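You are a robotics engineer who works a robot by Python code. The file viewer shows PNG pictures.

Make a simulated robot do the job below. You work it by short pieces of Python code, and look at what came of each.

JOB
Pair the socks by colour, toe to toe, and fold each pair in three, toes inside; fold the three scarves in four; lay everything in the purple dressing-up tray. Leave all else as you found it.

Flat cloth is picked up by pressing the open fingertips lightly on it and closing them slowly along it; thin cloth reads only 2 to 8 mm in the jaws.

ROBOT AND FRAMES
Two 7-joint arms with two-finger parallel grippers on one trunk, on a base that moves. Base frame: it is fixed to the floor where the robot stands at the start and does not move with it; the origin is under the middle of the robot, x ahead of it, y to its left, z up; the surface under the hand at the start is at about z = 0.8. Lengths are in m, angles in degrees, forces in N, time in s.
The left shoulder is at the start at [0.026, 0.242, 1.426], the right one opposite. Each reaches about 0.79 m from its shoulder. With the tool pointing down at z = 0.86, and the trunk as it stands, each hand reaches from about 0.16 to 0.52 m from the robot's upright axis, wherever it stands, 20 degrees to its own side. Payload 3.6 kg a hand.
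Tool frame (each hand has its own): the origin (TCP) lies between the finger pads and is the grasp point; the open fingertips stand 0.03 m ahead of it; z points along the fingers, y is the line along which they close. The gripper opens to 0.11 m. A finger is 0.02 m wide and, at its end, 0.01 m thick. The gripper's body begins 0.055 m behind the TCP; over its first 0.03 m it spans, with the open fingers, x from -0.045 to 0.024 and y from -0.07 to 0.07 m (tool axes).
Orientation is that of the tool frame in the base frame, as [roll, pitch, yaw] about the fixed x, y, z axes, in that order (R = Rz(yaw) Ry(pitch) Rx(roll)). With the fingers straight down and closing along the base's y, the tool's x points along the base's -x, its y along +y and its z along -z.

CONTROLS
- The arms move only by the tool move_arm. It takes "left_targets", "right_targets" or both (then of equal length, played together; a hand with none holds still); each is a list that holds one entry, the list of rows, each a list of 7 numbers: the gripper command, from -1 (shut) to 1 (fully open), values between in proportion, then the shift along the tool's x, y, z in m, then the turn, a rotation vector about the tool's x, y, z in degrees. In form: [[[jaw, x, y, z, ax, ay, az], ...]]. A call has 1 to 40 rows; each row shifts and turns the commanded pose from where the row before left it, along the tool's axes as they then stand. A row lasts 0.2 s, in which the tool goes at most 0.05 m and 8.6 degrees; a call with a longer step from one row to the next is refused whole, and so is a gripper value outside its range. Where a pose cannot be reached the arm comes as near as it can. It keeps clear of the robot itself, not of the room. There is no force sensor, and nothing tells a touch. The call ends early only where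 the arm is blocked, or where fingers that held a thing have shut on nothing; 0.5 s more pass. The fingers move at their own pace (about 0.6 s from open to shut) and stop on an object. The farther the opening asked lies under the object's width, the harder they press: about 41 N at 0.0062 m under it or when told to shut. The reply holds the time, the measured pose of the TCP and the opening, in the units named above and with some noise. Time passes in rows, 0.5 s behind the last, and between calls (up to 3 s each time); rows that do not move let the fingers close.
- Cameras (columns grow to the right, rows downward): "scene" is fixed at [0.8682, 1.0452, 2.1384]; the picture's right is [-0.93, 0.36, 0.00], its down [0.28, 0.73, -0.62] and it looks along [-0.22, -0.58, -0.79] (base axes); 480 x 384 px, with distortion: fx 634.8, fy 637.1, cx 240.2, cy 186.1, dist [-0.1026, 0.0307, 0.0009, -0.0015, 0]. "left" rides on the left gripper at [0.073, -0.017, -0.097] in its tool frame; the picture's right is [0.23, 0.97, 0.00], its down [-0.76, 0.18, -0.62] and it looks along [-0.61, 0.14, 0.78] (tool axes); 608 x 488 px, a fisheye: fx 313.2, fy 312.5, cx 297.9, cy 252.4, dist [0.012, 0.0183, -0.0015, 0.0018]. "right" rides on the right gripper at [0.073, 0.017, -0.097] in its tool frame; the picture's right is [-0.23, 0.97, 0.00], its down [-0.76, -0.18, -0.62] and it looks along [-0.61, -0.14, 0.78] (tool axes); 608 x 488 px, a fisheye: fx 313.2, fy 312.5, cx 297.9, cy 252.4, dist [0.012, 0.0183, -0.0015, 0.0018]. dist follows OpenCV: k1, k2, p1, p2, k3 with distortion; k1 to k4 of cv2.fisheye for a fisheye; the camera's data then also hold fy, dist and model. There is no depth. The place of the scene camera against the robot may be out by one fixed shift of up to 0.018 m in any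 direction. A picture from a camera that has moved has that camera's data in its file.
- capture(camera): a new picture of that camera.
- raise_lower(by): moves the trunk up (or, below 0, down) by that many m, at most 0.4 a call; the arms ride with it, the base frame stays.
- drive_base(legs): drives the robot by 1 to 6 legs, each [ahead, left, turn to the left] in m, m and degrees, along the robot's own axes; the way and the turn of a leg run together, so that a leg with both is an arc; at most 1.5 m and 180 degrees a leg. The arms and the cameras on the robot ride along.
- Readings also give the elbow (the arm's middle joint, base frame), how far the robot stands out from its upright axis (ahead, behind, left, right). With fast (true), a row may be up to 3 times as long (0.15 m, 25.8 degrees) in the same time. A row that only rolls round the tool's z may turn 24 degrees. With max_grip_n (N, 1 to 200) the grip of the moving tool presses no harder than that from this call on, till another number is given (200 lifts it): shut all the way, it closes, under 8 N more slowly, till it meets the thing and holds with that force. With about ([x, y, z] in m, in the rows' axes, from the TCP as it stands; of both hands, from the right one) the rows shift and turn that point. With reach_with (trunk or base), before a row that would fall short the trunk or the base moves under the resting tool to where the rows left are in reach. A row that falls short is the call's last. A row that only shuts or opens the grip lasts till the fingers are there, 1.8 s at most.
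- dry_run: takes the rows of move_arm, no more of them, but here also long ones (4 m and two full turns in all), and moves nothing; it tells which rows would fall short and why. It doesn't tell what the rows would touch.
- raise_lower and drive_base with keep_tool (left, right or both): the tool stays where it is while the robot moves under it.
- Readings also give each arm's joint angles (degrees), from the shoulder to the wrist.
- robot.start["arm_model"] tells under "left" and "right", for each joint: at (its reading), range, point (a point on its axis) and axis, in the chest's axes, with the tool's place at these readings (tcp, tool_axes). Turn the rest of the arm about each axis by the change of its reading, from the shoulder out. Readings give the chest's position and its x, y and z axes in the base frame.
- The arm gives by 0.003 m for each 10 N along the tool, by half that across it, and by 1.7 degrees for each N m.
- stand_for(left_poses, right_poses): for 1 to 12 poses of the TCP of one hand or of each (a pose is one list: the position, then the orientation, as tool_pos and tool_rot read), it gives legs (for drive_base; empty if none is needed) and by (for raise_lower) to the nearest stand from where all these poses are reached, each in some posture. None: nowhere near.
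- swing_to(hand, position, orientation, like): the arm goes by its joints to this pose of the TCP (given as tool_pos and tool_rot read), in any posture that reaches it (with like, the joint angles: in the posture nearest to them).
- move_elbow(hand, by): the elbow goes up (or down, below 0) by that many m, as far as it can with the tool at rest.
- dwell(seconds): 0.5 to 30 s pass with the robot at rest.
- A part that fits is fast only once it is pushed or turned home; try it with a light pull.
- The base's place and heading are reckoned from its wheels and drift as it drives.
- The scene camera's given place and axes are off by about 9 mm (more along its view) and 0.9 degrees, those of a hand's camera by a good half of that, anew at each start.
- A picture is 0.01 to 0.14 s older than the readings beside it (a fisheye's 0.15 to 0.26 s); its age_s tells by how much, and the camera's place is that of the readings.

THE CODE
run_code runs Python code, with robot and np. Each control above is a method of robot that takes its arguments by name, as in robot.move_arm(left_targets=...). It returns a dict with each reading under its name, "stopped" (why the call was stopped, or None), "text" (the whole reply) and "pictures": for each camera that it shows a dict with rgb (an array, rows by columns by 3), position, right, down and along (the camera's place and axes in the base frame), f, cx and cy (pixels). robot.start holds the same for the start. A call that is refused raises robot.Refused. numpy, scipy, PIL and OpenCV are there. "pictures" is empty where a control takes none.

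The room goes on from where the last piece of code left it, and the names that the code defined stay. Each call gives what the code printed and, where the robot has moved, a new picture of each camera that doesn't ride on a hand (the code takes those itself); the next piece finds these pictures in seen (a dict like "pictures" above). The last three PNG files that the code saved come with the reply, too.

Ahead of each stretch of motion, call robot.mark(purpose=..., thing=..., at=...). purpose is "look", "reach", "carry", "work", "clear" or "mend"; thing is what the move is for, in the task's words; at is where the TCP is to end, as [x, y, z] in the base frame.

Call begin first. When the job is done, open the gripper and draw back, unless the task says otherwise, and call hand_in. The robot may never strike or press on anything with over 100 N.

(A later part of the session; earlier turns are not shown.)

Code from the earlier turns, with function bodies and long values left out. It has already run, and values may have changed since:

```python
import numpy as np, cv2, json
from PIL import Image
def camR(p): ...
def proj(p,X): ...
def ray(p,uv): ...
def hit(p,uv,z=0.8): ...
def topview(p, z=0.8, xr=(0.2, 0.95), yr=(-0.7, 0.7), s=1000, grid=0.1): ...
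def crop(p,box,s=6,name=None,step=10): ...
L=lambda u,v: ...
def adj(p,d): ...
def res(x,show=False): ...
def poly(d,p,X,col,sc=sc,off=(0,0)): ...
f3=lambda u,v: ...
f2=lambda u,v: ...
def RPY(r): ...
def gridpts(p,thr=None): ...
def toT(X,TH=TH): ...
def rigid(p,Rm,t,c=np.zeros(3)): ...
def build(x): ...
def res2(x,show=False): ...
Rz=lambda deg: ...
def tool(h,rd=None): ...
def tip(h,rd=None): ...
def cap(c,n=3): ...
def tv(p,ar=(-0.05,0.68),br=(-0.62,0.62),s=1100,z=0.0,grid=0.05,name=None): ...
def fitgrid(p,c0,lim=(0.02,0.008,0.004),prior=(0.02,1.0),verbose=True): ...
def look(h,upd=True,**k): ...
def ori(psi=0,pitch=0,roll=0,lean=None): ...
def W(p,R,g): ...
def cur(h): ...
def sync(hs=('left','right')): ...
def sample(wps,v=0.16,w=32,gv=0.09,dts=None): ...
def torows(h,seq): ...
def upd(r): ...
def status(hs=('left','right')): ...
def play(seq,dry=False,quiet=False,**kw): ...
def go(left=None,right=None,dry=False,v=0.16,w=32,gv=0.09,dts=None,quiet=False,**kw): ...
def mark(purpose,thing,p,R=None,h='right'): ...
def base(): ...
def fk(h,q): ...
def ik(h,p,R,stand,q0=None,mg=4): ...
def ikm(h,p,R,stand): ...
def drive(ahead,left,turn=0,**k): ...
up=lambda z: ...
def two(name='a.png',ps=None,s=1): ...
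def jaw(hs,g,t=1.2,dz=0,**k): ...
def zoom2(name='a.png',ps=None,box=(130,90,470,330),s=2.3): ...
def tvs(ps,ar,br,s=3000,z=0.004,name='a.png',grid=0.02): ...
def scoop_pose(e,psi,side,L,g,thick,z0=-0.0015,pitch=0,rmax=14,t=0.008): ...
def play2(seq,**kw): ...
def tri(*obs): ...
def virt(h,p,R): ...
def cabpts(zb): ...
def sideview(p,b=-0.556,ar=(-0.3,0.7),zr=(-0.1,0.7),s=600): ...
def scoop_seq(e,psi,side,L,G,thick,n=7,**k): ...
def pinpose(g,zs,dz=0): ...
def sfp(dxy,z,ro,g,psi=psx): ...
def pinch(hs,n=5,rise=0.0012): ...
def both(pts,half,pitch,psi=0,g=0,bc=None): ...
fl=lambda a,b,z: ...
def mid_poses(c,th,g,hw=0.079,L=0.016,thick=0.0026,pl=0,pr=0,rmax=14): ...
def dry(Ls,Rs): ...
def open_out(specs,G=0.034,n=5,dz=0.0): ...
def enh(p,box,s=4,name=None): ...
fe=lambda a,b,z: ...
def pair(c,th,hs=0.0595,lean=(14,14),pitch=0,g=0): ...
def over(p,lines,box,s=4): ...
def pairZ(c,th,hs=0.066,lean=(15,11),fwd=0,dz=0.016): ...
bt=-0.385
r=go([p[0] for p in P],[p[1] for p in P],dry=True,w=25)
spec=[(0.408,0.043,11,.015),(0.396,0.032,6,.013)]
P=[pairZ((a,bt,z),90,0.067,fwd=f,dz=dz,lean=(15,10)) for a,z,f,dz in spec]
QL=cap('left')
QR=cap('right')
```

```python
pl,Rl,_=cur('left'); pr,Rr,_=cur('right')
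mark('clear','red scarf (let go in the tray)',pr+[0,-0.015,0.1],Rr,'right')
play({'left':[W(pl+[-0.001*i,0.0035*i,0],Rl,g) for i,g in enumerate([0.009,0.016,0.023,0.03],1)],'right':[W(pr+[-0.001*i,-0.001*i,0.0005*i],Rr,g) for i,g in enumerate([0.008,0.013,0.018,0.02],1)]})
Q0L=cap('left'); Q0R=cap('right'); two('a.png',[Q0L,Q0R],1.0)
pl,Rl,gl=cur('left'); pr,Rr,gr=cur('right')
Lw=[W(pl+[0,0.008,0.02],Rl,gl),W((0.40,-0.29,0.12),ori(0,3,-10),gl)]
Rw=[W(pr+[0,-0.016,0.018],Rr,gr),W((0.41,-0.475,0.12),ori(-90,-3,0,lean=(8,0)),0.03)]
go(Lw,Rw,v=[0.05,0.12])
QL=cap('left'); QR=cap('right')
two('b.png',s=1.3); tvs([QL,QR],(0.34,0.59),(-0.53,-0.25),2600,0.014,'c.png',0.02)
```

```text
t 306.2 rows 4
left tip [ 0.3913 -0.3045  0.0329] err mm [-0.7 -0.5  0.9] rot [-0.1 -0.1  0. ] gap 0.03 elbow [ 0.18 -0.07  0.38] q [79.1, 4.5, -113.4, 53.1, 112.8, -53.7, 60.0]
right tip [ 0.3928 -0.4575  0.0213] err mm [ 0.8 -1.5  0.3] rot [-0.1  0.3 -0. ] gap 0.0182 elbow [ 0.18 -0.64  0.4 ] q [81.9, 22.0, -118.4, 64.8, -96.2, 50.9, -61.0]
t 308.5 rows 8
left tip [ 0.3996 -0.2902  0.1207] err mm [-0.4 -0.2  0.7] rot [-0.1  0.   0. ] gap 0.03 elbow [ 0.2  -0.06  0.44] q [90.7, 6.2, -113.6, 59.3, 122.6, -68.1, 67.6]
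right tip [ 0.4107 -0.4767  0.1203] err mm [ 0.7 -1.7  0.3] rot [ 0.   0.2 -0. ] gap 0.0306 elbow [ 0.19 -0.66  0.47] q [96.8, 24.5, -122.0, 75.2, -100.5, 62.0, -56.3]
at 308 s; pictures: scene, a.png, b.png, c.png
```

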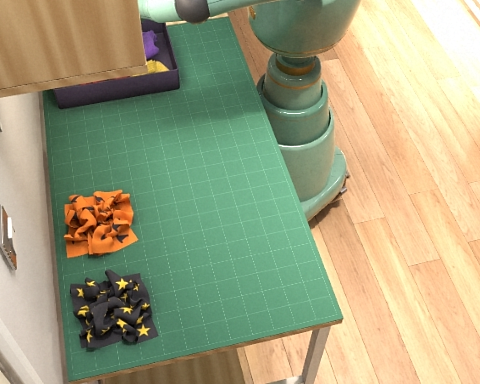

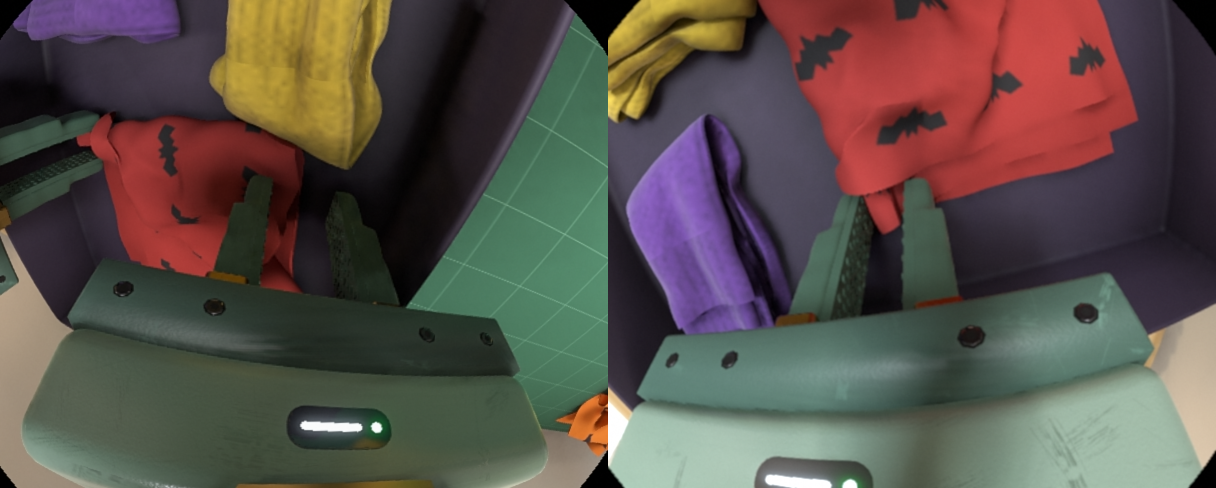

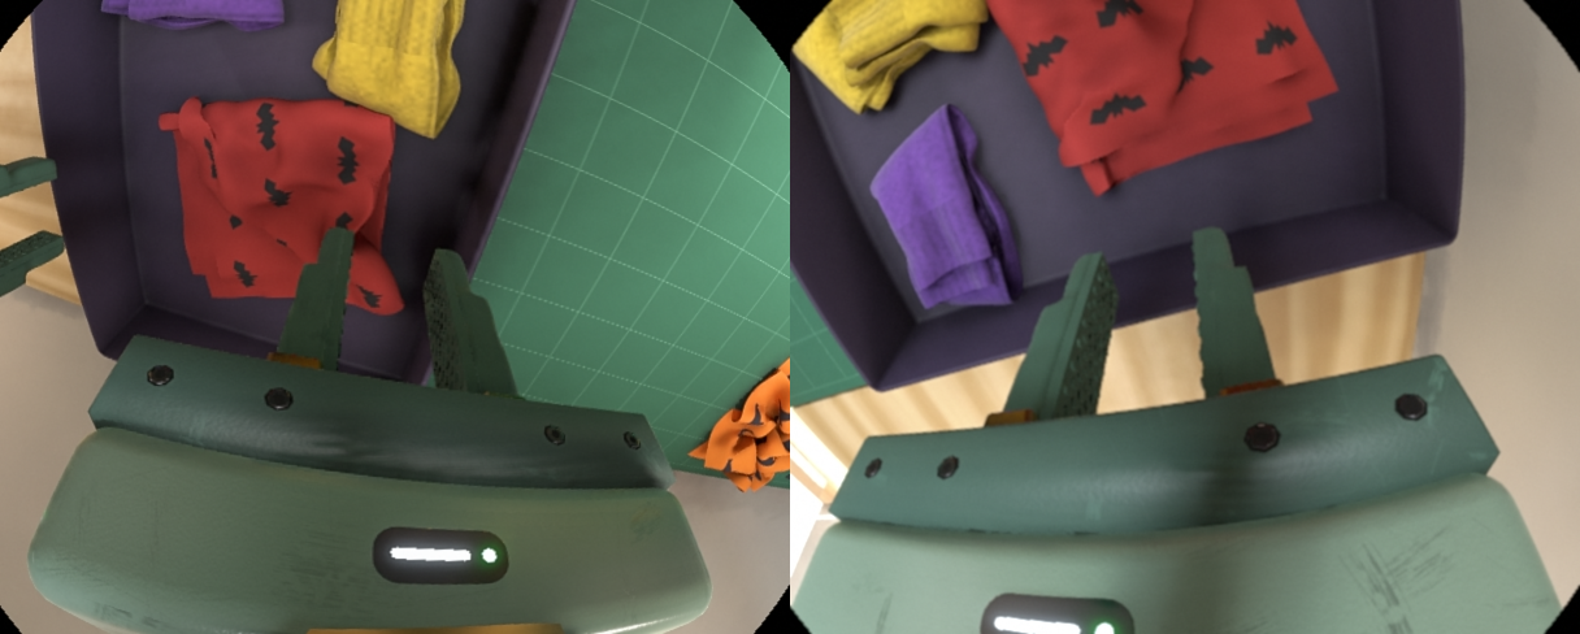

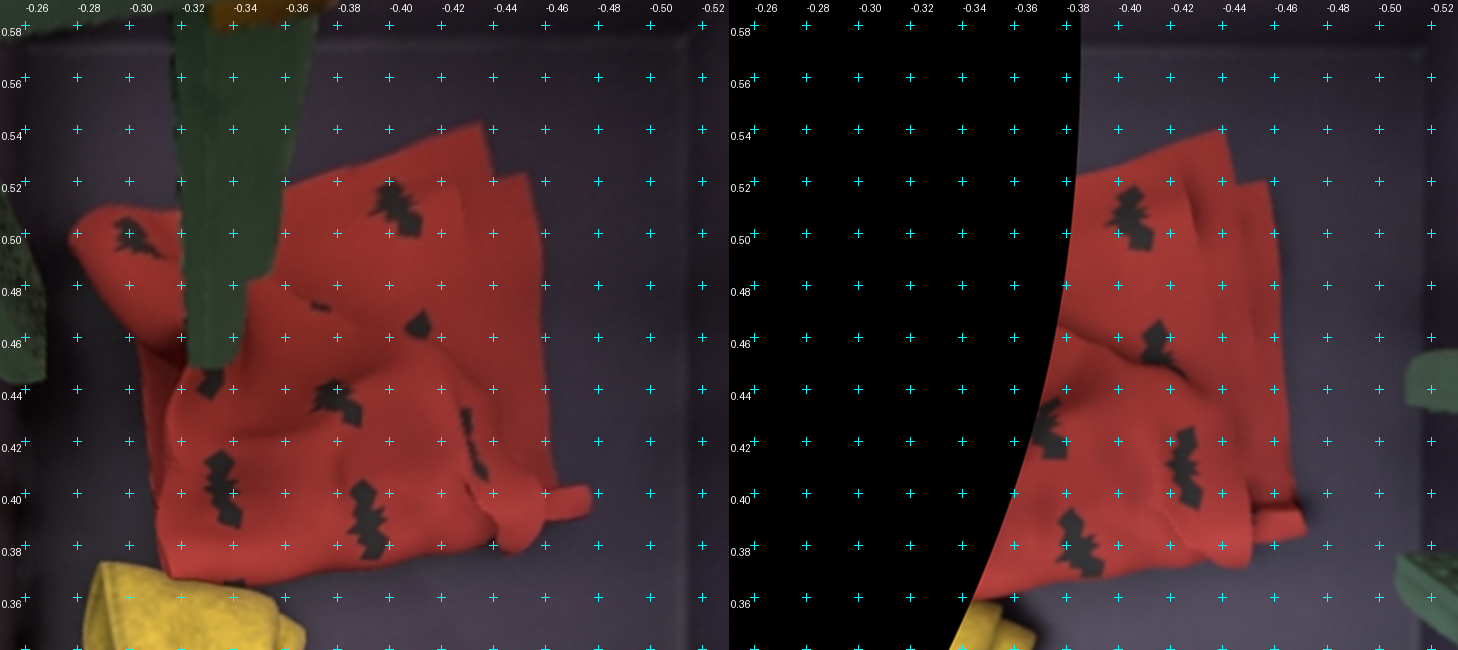

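```python
def bright(p,box,s,g=1.8):
    q=dict(p); q['rgb']=np.clip(p['rgb'].astype(float)*g,0,255).astype(np.uint8); return np.array(crop(q,box,s))
Image.fromarray(bright(QL,(110,60,330,260),5,1.5)).save('a.png'); Image.fromarray(bright(QR,(140,0,440,170),4,1.5)).save('b.png')
f=lambda x,y:(x/1.3,y/1.3); g_=lambda x,y:((x-790)/1.3,y/1.3)
for a,b in [((266,127),(1046,57)),((275,193),(1120,12)),((244,274),(1276,39)),((235,222),(1197,69)),((210,155),(1118,110))]:
    print(tri((QL,f(*a)),(QR,g_(*b))))
```

```text
(array([ 0.3851, -0.387 ,  0.027 ]), np.float64(0.002))
(array([ 0.4264, -0.3758,  0.0289]), np.float64(0.0017))
(array([ 0.5084, -0.4042,  0.0129]), np.float64(0.0019))
(array([ 0.4612, -0.4127,  0.0147]), np.float64(0.004))
(array([ 0.4117, -0.4263,  0.0249]), np.float64(0.0009))
at 308 s; pictures: a.png, b.png
```

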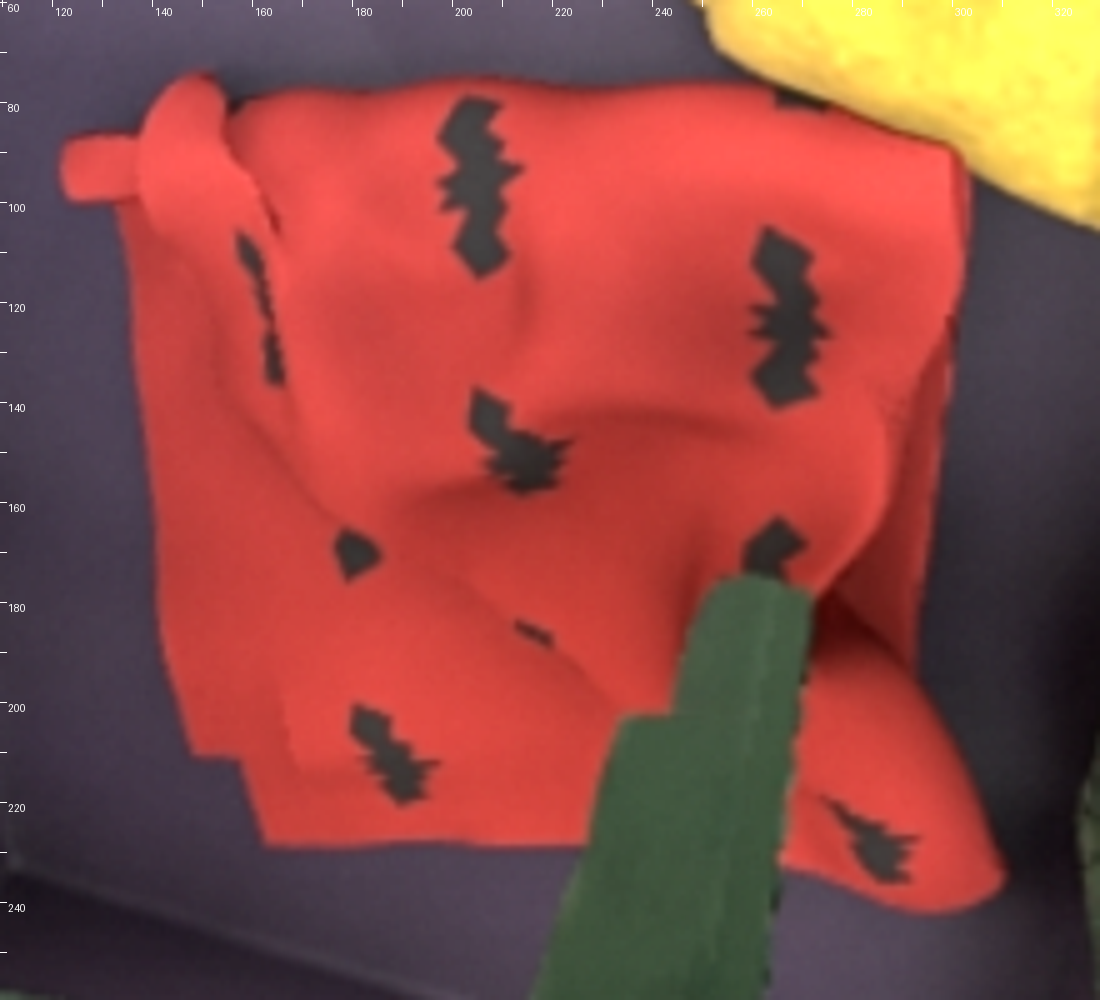

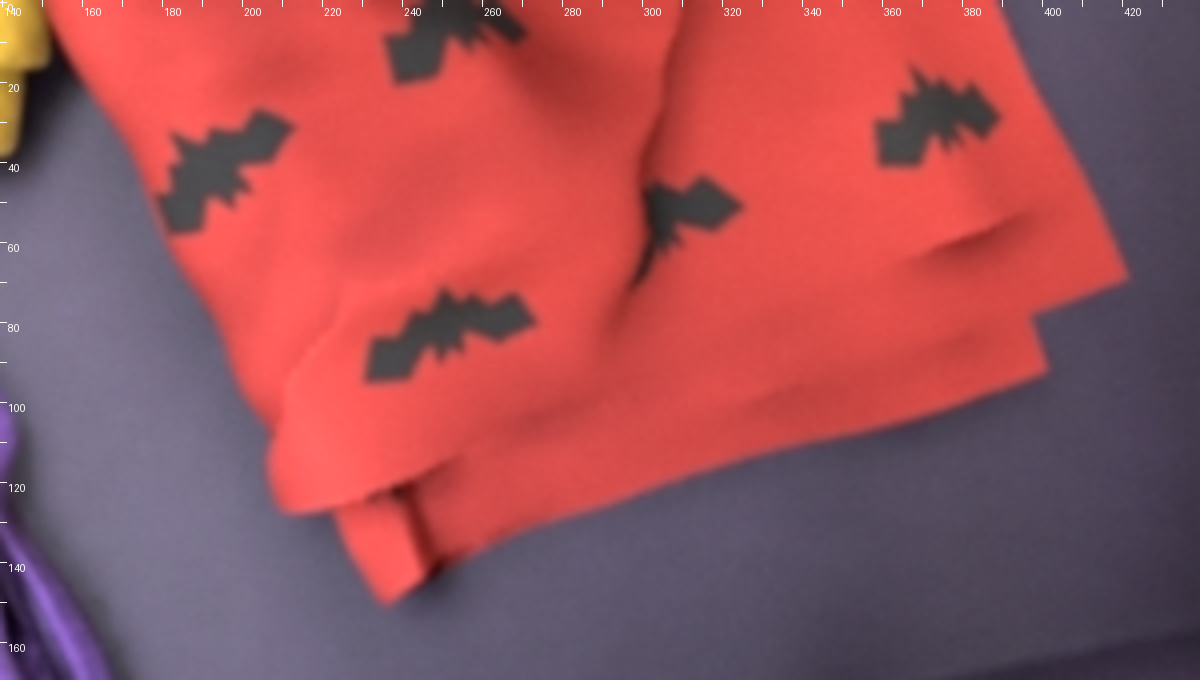

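```python
RS=ori(0,23); g=0.066; bs_=-0.372
Lw=[W((0.418,-0.35,0.075),ori(0,20,-3),0.06),W((0.422,bs_,0.042),RS,g),W((0.418,bs_,0.018),RS,g),W((0.405,bs_,0.0172),RS,g),W((0.391,bs_,0.0175),RS,g),W((0.388,bs_,0.05),RS,g),W((0.385,-0.36,0.13),ori(0,14),0.05)]
pr,Rr,gr=cur('right')
Rw=[W((0.36,-0.545,0.15),ori(-80,0,0,lean=(10,0)),0.034),W((0.325,-0.57,0.16),ori(-68,0,0,lean=(10,0)),0.034),W((0.30,-0.575,0.16),ori(-55,0,0,lean=(10,0)),0.034),W((0.29,-0.575,0.16),ori(-43,0,0,lean=(10,0)),0.034),W((0.285,-0.575,0.16),ori(-30,0,0,lean=(10,0)),0.034),W((0.285,-0.57,0.16),ori(-17,0,0,lean=(10,0)),0.034),W((0.29,-0.55,0.16),ori(0,12),0.034)]
r=go(Lw,Rw,dry=True)
if 'every row' in r['text']:
    mark('work','red scarf (smooth it flat in the tray)',Lw[4][0],RS,'left')
    go(Lw,Rw,v=[0.13,0.1,0.06,0.06,0.06,0.07,0.13])
    QL=cap('left'); QR=cap('right')
    two('b.png',s=1.3); Image.fromarray(bright(QL,(150,40,450,280),4,1.5)).save('a.png')
```

```text
18 rows: every row is in reach
t 312.7 rows 19
left tip [ 0.3849 -0.3601  0.1308] err mm [-0.1 -0.1  0.8] rot [0.1 0.1 0.2] gap 0.05 elbow [ 0.19 -0.12  0.44] q [88.8, -4.8, -108.9, 61.4, 101.9, -77.7, 92.7]
right tip [ 0.2905 -0.5516  0.1593] err mm [ 0.5 -1.6 -0.7] rot [ 0.1  0.1 -0.1] gap 0.0336 elbow [ 0.11 -0.77  0.5 ] q [106.1, 49.3, -125.1, 116.2, -126.8, 69.4, -126.5]
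at 313 s; pictures: scene, b.png, a.png
```

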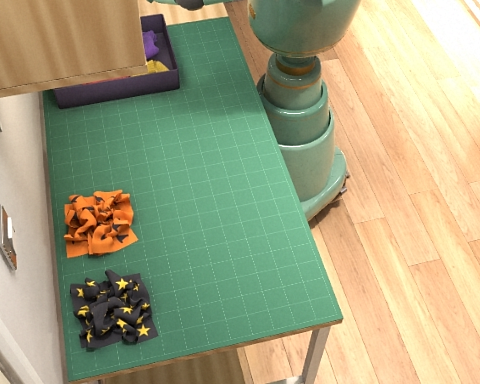

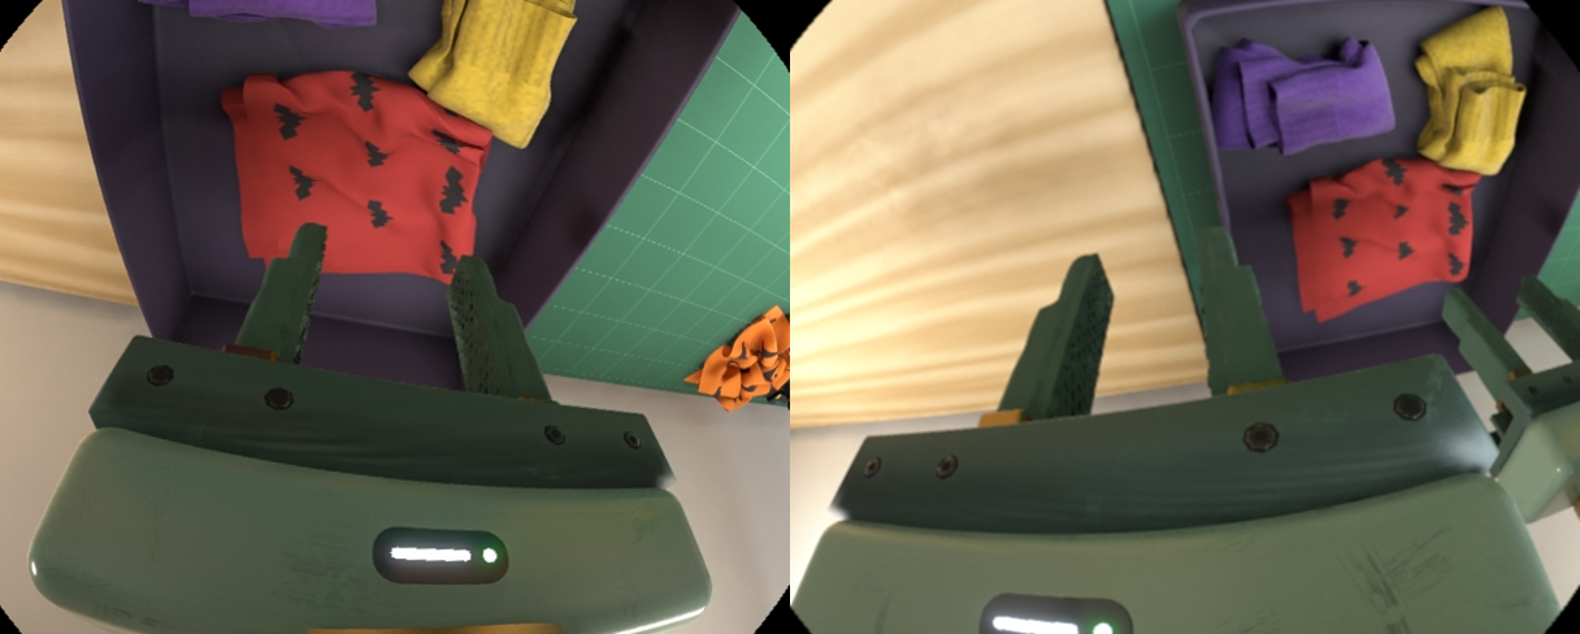

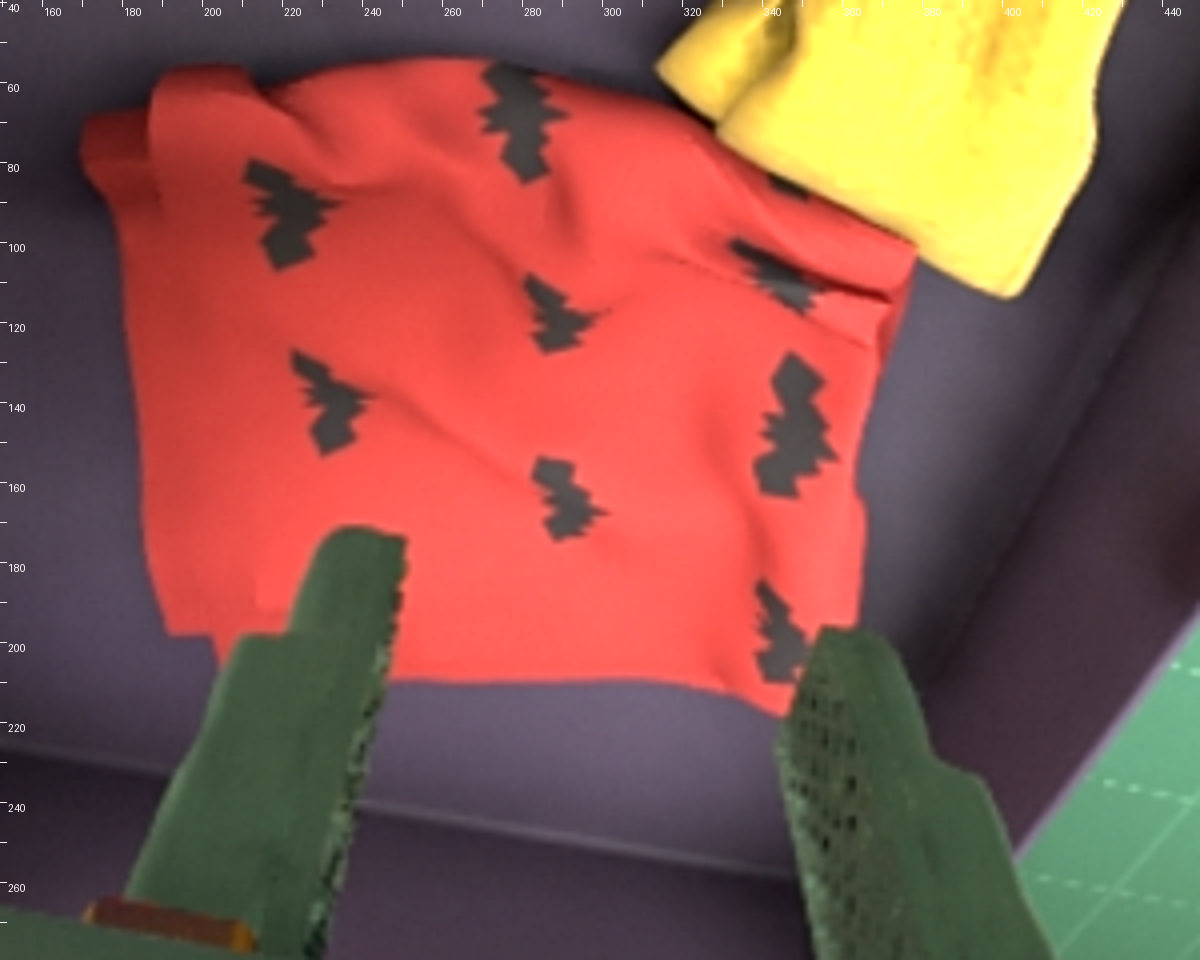

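```python
mark('reach','orange scarf',(0.385,0.12,0.13),cur('left')[1],'left')
r=drive(0.008,0.48,0)
status()
QL=look('left'); QR=look('right')
two('b.png',s=1.3); S=cap('scene',5)
tvs([QL,S],(0.38,0.62),(0.04,0.30),2900,0.003,'a.png',0.02)
```

```text
stopped None base (array([-0.1525926,  0.1637476]), np.float64(0.3927208846537189)) t 316.0
left tip [0.3908 0.1127 0.1305] err mm [0. 0. 0.] rot [0. 0. 0.] gap 0.05 elbow [0.2  0.35 0.44] q [88.7, -4.9, -108.9, 61.4, 101.8, -77.7, 92.7]
right tip [ 0.2958 -0.0776  0.1602] err mm [0. 0. 0.] rot [0. 0. 0.] gap 0.0336 elbow [ 0.12 -0.3   0.5 ] q [106.2, 49.3, -125.0, 116.3, -126.8, 69.5, -126.5]
left grid n [2300 2357] dt mm [-6.3 -3.8 -1.8] +- [0.1 0.1 0. ] rot [ 0.6  -0.34  0.01] inl 0.93
right grid n [2342 2434] dt mm [-5.  -0.7 -0.8] +- [0.1 0.1 0. ] rot [-0.08 -0.13  0.21] inl 0.92
at 316 s; pictures: scene, b.png, a.png
```

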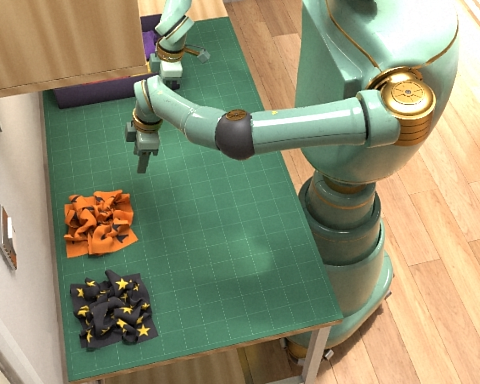

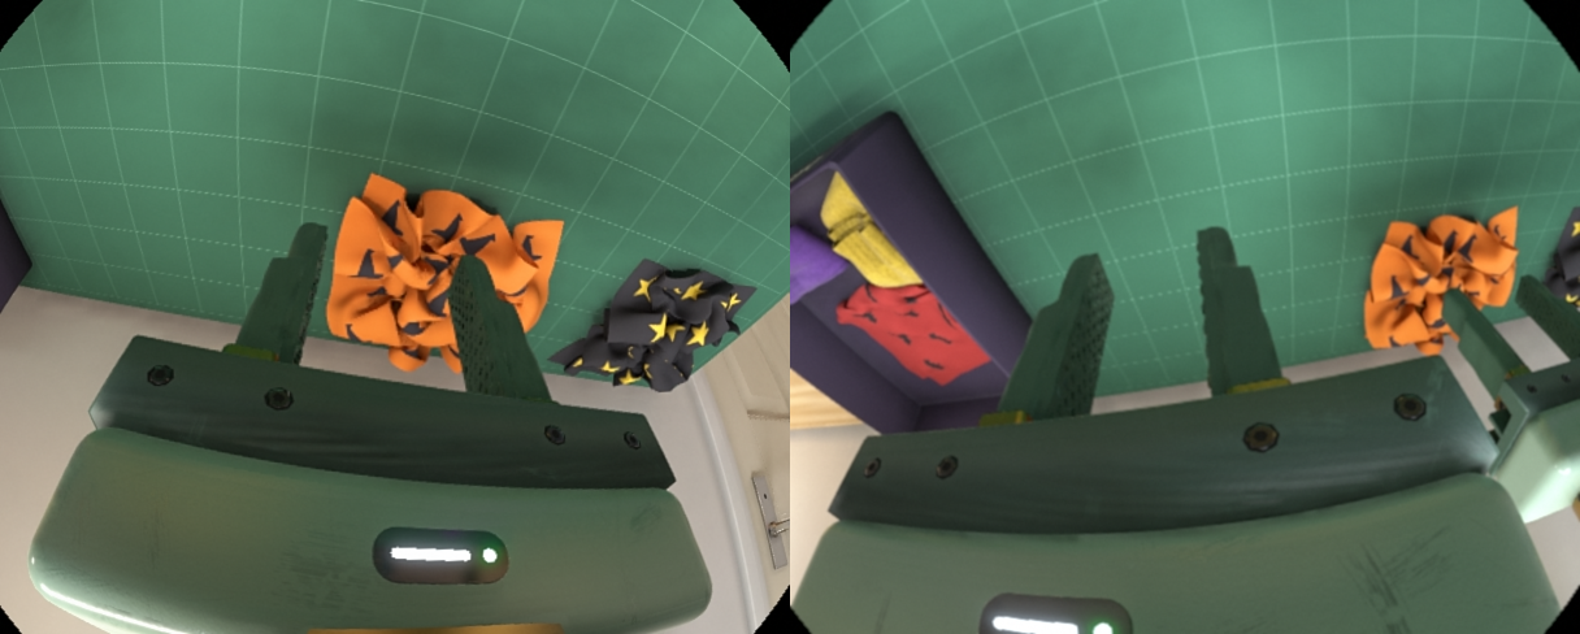

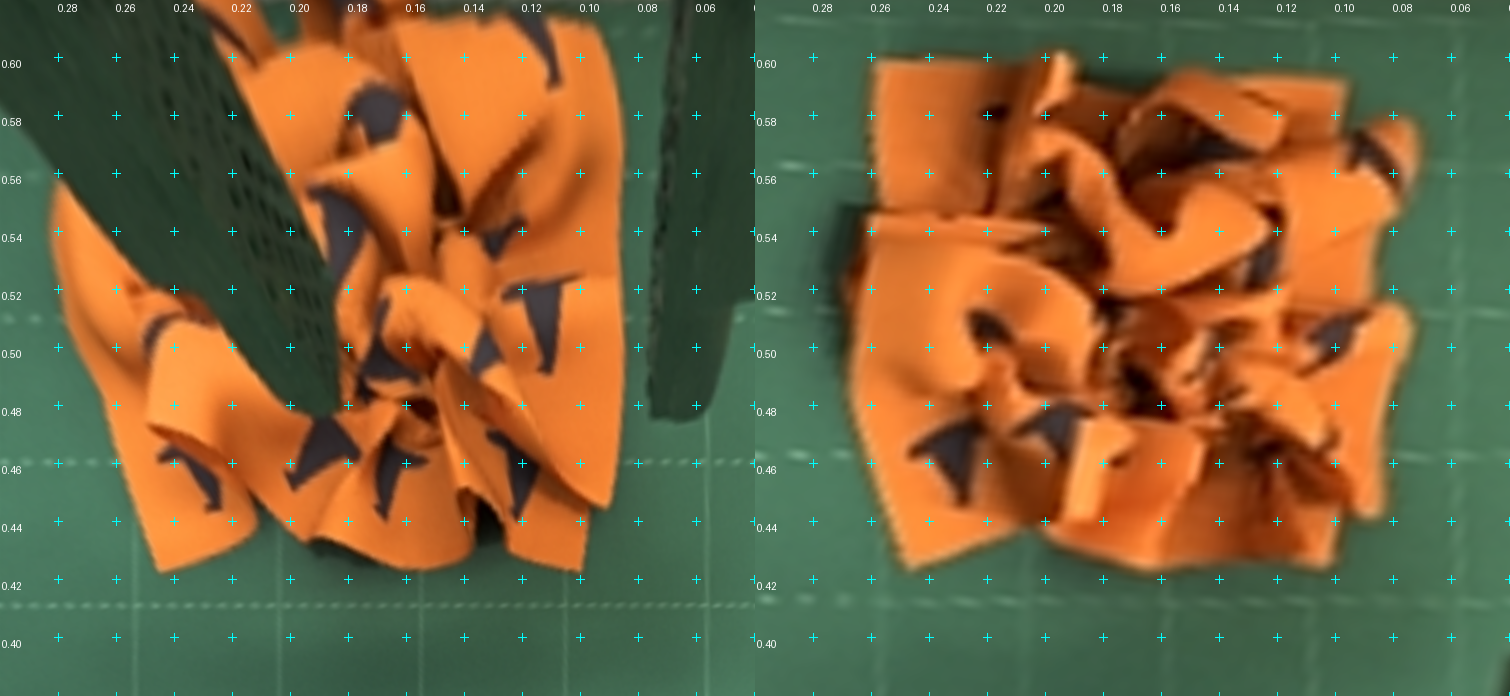

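```python
RLo=ori(0,17); RRo=ori(0,17)
Lw=[W((0.405,0.19,0.10),ori(0,16),0.036),W((0.432,0.232,0.035),RLo,0.027)]
Rw=[W((0.35,-0.02,0.11),ori(0,15),0.03),W((0.40,0.06,0.05),RRo,0.026)]
r=go(Lw+[W((0.445,0.232,0.003),RLo,0.027)],Rw+[Rw[-1]],dry=True)
r2=go(None,Rw+[W((0.434,0.106,0.003),RRo,0.026)],dry=True)
if 'every row' in r['text']:
    mark('reach','orange scarf (near left corner)',(0.445,0.232,0.003),RLo,'left')
    go(Lw,Rw,v=0.14)
    QL=look('left'); QR=look('right')
    two('b.png',s=1.3)
    tvs([QL,QR],(0.40,0.52),(0.07,0.28),3600,0.002,'a.png',0.02)
```

```text
10 rows: every row is in reach
11 rows: right hand would fall short: row 6, 7, 8, 9, 10, 11 (row 6: the arm would meet the other arm; short by 0.011 m and 0.0 degrees; the last pose is in reach with the trunk moved by -0.25 m; with reach_with the robot looks for a place from which the rows are in reach)
t 318.5 rows 10
left tip [0.4319 0.2318 0.0351] err mm [-0.1 -0.2  0.1] rot [-0.1  0.1  0. ] gap 0.026 elbow [0.19 0.42 0.38] q [78.1, 7.3, -109.6, 55.9, 88.4, -62.8, 77.1]
right tip [0.3996 0.0598 0.0499] err mm [-0.4 -0.2 -0.1] rot [-0.1  0.1  0.1] gap 0.0276 elbow [ 0.2  -0.14  0.41] q [85.1, 16.1, -118.3, 74.7, -126.3, 59.9, -123.2]
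left grid n [1389 1407] dt mm [ 0.3  0.8 -0.5] +- [0. 0. 0.] rot [ 0.46 -0.29 -0.07] inl 0.89
right grid n [1770 1975] dt mm [0.  3.2 0.8] +- [0. 0. 0.] rot [-0.12  0.02  0.3 ] inl 0.82
at 319 s; pictures: scene, b.png, a.png
```

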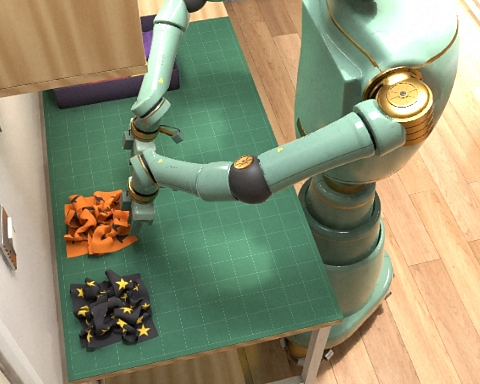

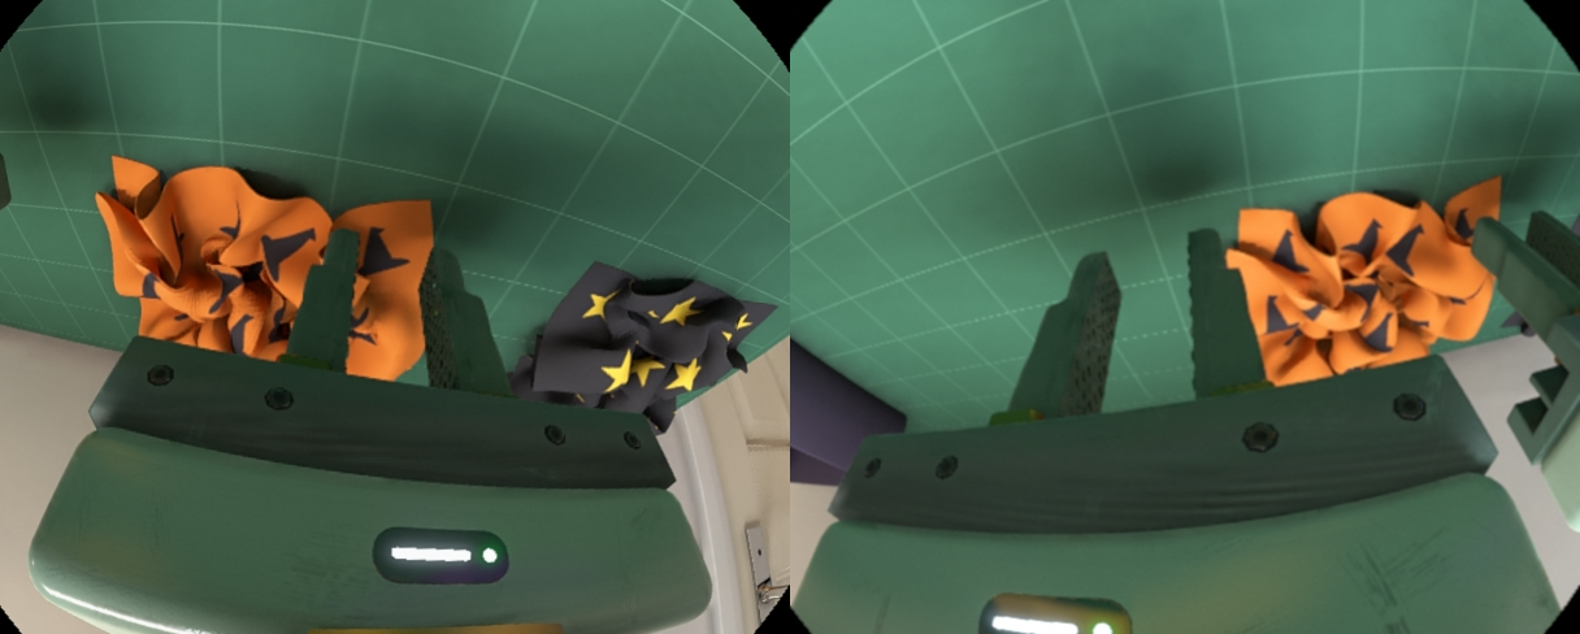

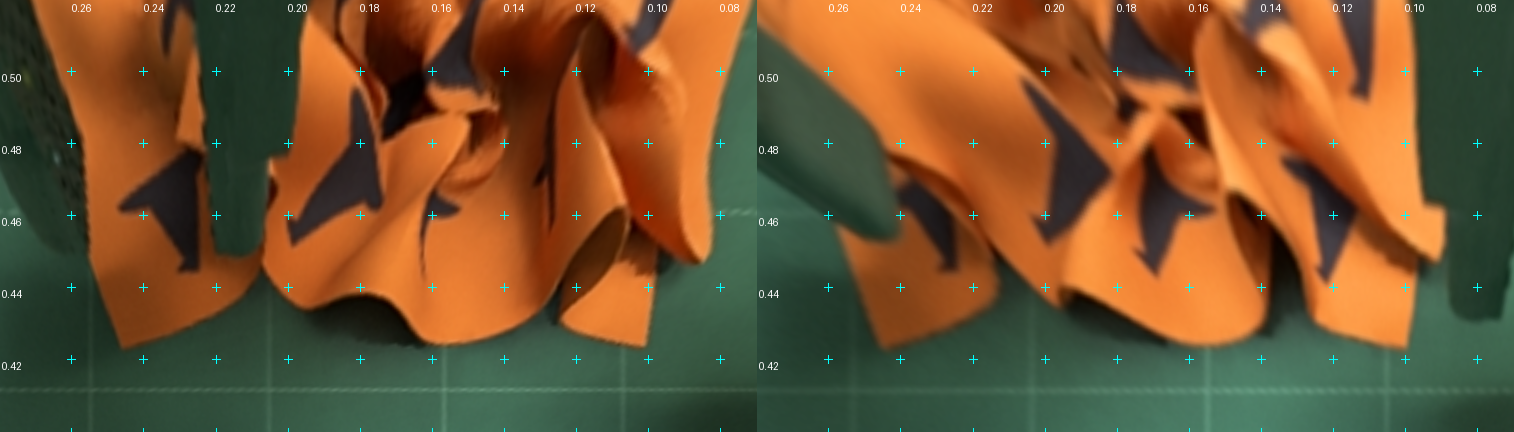

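```python
w=W((0.448,0.2345,0.0035),RLo,0.027)
mark('reach','orange scarf (near left corner)',w[0],RLo,'left')
go([W((0.443,0.2345,0.018),RLo,0.027),w],None,v=0.06)
Q0=look('left',upd=False)
mark('work','orange scarf (pinch the corner)',w[0],RLo,'left')
pinch(['left'])
Q1=look('left',upd=False)
zoom2('a.png',[Q0,Q1],(190,110,410,320),3.2)
```

```text
t 319.8 rows 5
left tip [0.4472 0.2343 0.0052] err mm [-0.8 -0.2  1.7] rot [-0.1  0.1  0. ] gap 0.0258 elbow [0.18 0.39 0.35] q [72.9, 1.7, -107.3, 40.7, 89.6, -59.1, 66.2]
left grid n [1049 1257] dt mm [-1.4 -0.1  1.8] +- [0. 0. 0.] rot [ 0.49 -0.07  0.02] inl 0.89
t 322.2
left tip [0.447  0.2337 0.0052] err mm [ 0.4 -0.8  0.5] rot [0.2 0.1 0.2] gap 0.0 elbow [0.18 0.39 0.35] q [73.0, 2.1, -107.3, 41.5, 89.3, -59.0, 66.6]
left grid n [1103 1300] dt mm [-1.  -0.2  0.4] +- [0. 0. 0.] rot [ 0.45 -0.22 -0.06] inl 0.89
at 322 s; pictures: scene, a.png
```

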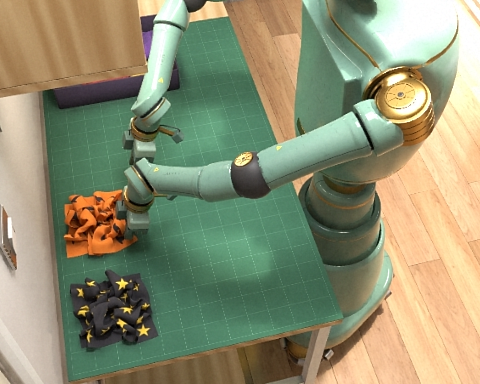

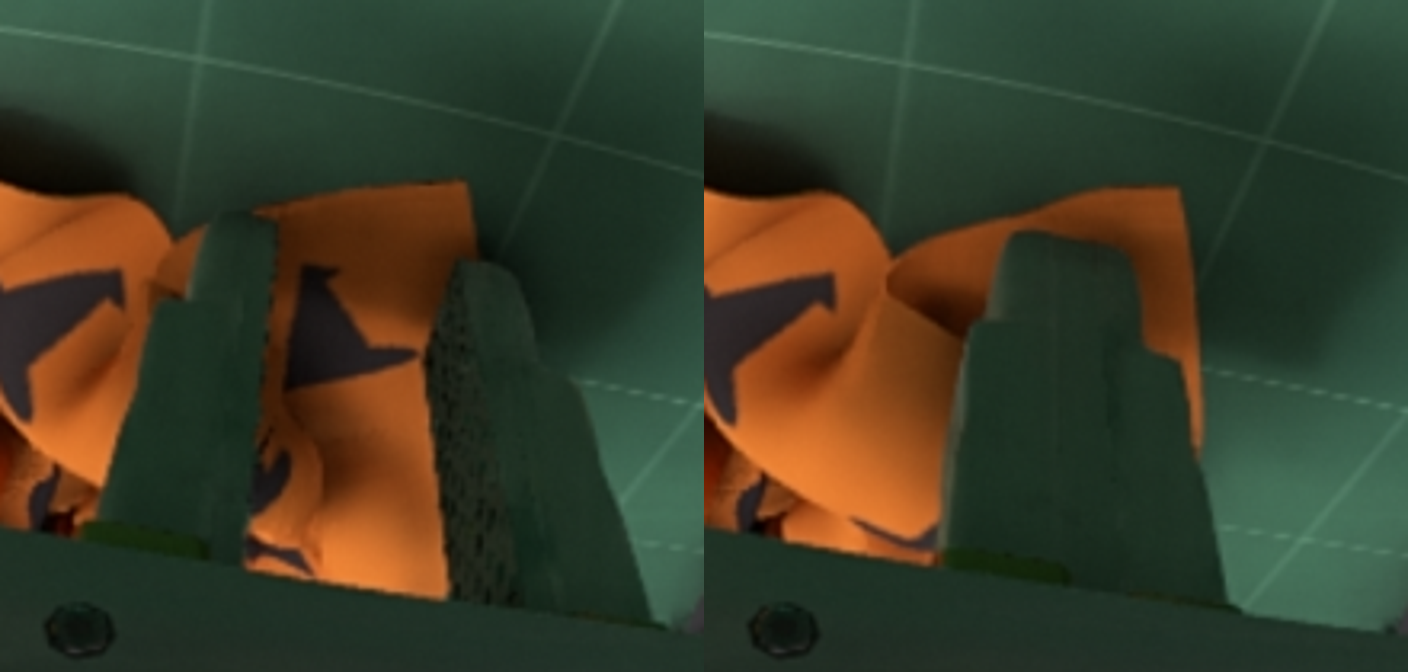

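```python
mark('mend','orange scarf (draw the corner out, pinch it wider)',(0.436,0.258,0.003),RLo,'left')
go([W((0.447,0.235,0.0025),RLo,0),W((0.437,0.262,0.0025),RLo,0),W((0.436,0.262,0.014),RLo,0.004),W((0.436,0.256,0.018),RLo,0.036)],None,dts=[0.3,0.7,0.35,0.5])
QL=look('left')
zoom2('b.png',[QL],(150,90,450,330),3.2)
tvs([QL],(0.38,0.50),(0.18,0.32),5500,0.002,'a.png',0.02)
```

```text
t 324.5 rows 10
left tip [0.4366 0.2553 0.0183] err mm [ 0.6 -0.7  0.3] rot [ 0.1 -0.2  0. ] gap 0.0363 elbow [0.19 0.43 0.37] q [76.9, 9.0, -111.0, 54.3, 88.0, -58.8, 73.5]
left grid n [1220 1205] dt mm [-1.6  2.2 -0.8] +- [0. 0. 0.] rot [ 0.45 -0.24 -0.03] inl 0.87
at 325 s; pictures: scene, b.png, a.png
```

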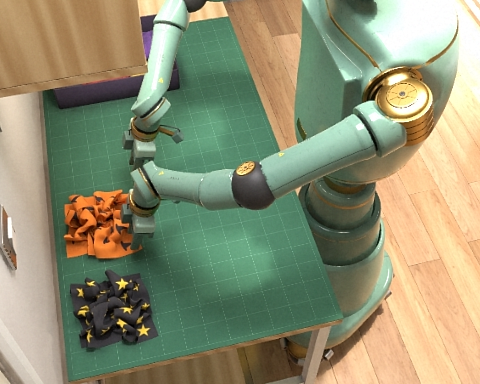

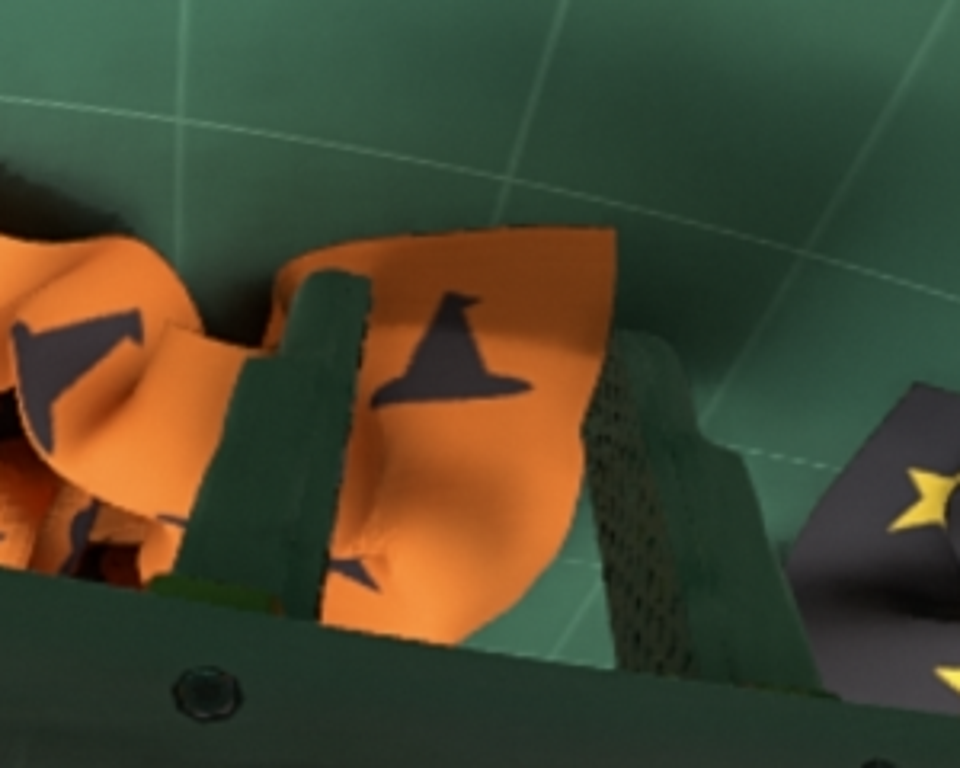

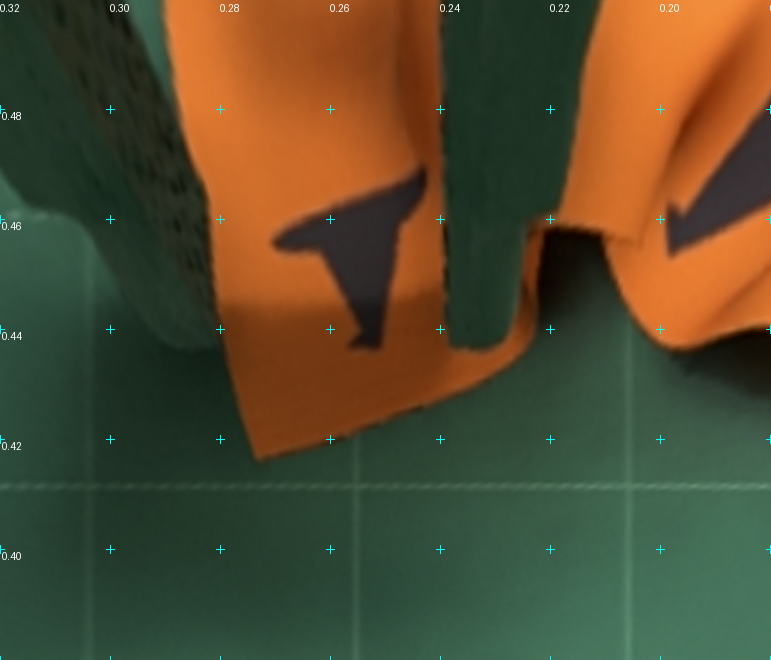

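```python
RLo=ori(14,16)
w=W((0.441,0.2565,0.0022),RLo,0.035)
mark('reach','orange scarf (near left corner)',w[0],RLo,'left')
go([W((0.44,0.2565,0.012),RLo,0.035),w],None,v=0.05)
Q0=look('left',upd=False)
mark('work','orange scarf (pinch the corner)',w[0],RLo,'left')
pinch(['left'],n=6,rise=0.001)
Q1=look('left',upd=False)
zoom2('a.png',[Q0,Q1],(190,110,410,320),3.2)
```

```text
t 326.1 rows 5
left tip [0.4411 0.2548 0.0042] err mm [ 0.1 -1.7  2. ] rot [0.2 0.  0. ] gap 0.0331 elbow [0.18 0.39 0.36] q [73.8, 2.4, -109.4, 41.6, 91.0, -62.4, 82.0]
left grid n [1080 1234] dt mm [ 0.5 -2.2  1.5] +- [0. 0. 0.] rot [ 0.68 -0.12 -0.04] inl 0.83
t 328.8
left tip [0.4404 0.2561 0.0043] err mm [1.1 0.  1.1] rot [ 0.1 -0.4  0.1] gap 0.0013 elbow [0.18 0.4  0.36] q [74.1, 3.0, -109.8, 43.1, 90.0, -62.3, 83.2]
left grid n [1112 1273] dt mm [ 0.8 -3.   1.5] +- [0. 0. 0.] rot [ 0.56 -0.13 -0.06] inl 0.79
at 329 s; pictures: scene, a.png
```

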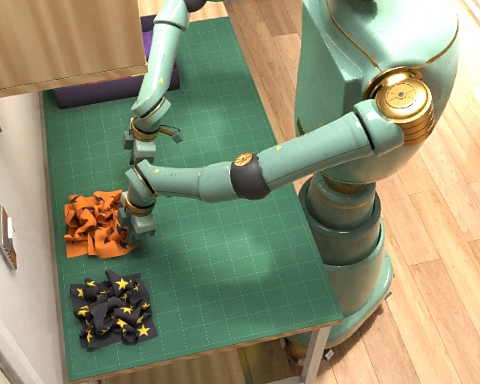

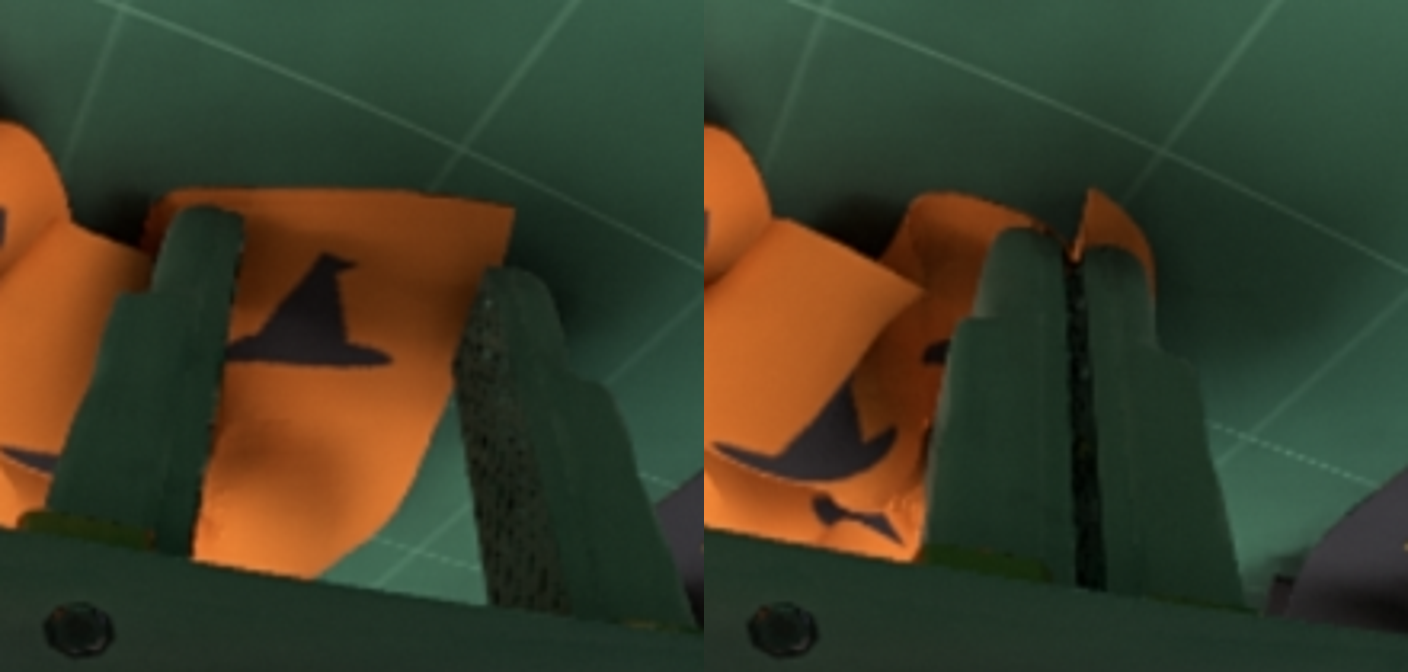

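```python
RRo=ori(0,17,-3); g=0.035
fr=lambda a,b,z:W(np.array([a,b,z])-RRo[:,1]*(g/2+0.004),RRo,g)   # by the middle of the +y fingertip
Lw=[W((0.435,0.275,0.02),ori(10,16),0),W((0.425,0.295,0.03),ori(4,15),0)]
Rw=[fr(0.42,0.105,0.032),fr(0.434,0.111,0.016)]
mark('reach','orange scarf (near right corner)',fr(0.437,0.111,0.003)[0],RRo,'right')
go(Lw,Rw,v=0.07)
QL=look('left',upd=False); QR=look('right')
two('b.png',s=1.3)
tvs([QL,QR],(0.40,0.52),(0.07,0.28),3600,0.002,'a.png',0.02)
```

```text
t 330.5 rows 6
left tip [0.4249 0.294  0.0296] err mm [-0.1 -1.  -0.4] rot [-0.2 -0.2 -0.2] gap 0.0013 elbow [0.19 0.46 0.39] q [79.7, 15.3, -111.8, 61.9, 89.9, -61.6, 78.5]
right tip [0.4337 0.0896 0.0172] err mm [0.1 0.1 0.2] rot [-0.1 -0.  -0.3] gap 0.035 elbow [ 0.19 -0.07  0.38] q [78.4, 3.6, -117.3, 51.1, -120.6, 59.5, -133.9]
left grid n [1155 1263] dt mm [ 2.1 -2.2  0.6] +- [0. 0. 0.] rot [ 0.52 -0.23  0.13] inl 0.85
right grid n [1423 1596] dt mm [ 0.3 -0.3  0.5] +- [0. 0. 0.] rot [-0.12  0.05  0.3 ] inl 0.87
at 330 s; pictures: scene, b.png, a.png
```

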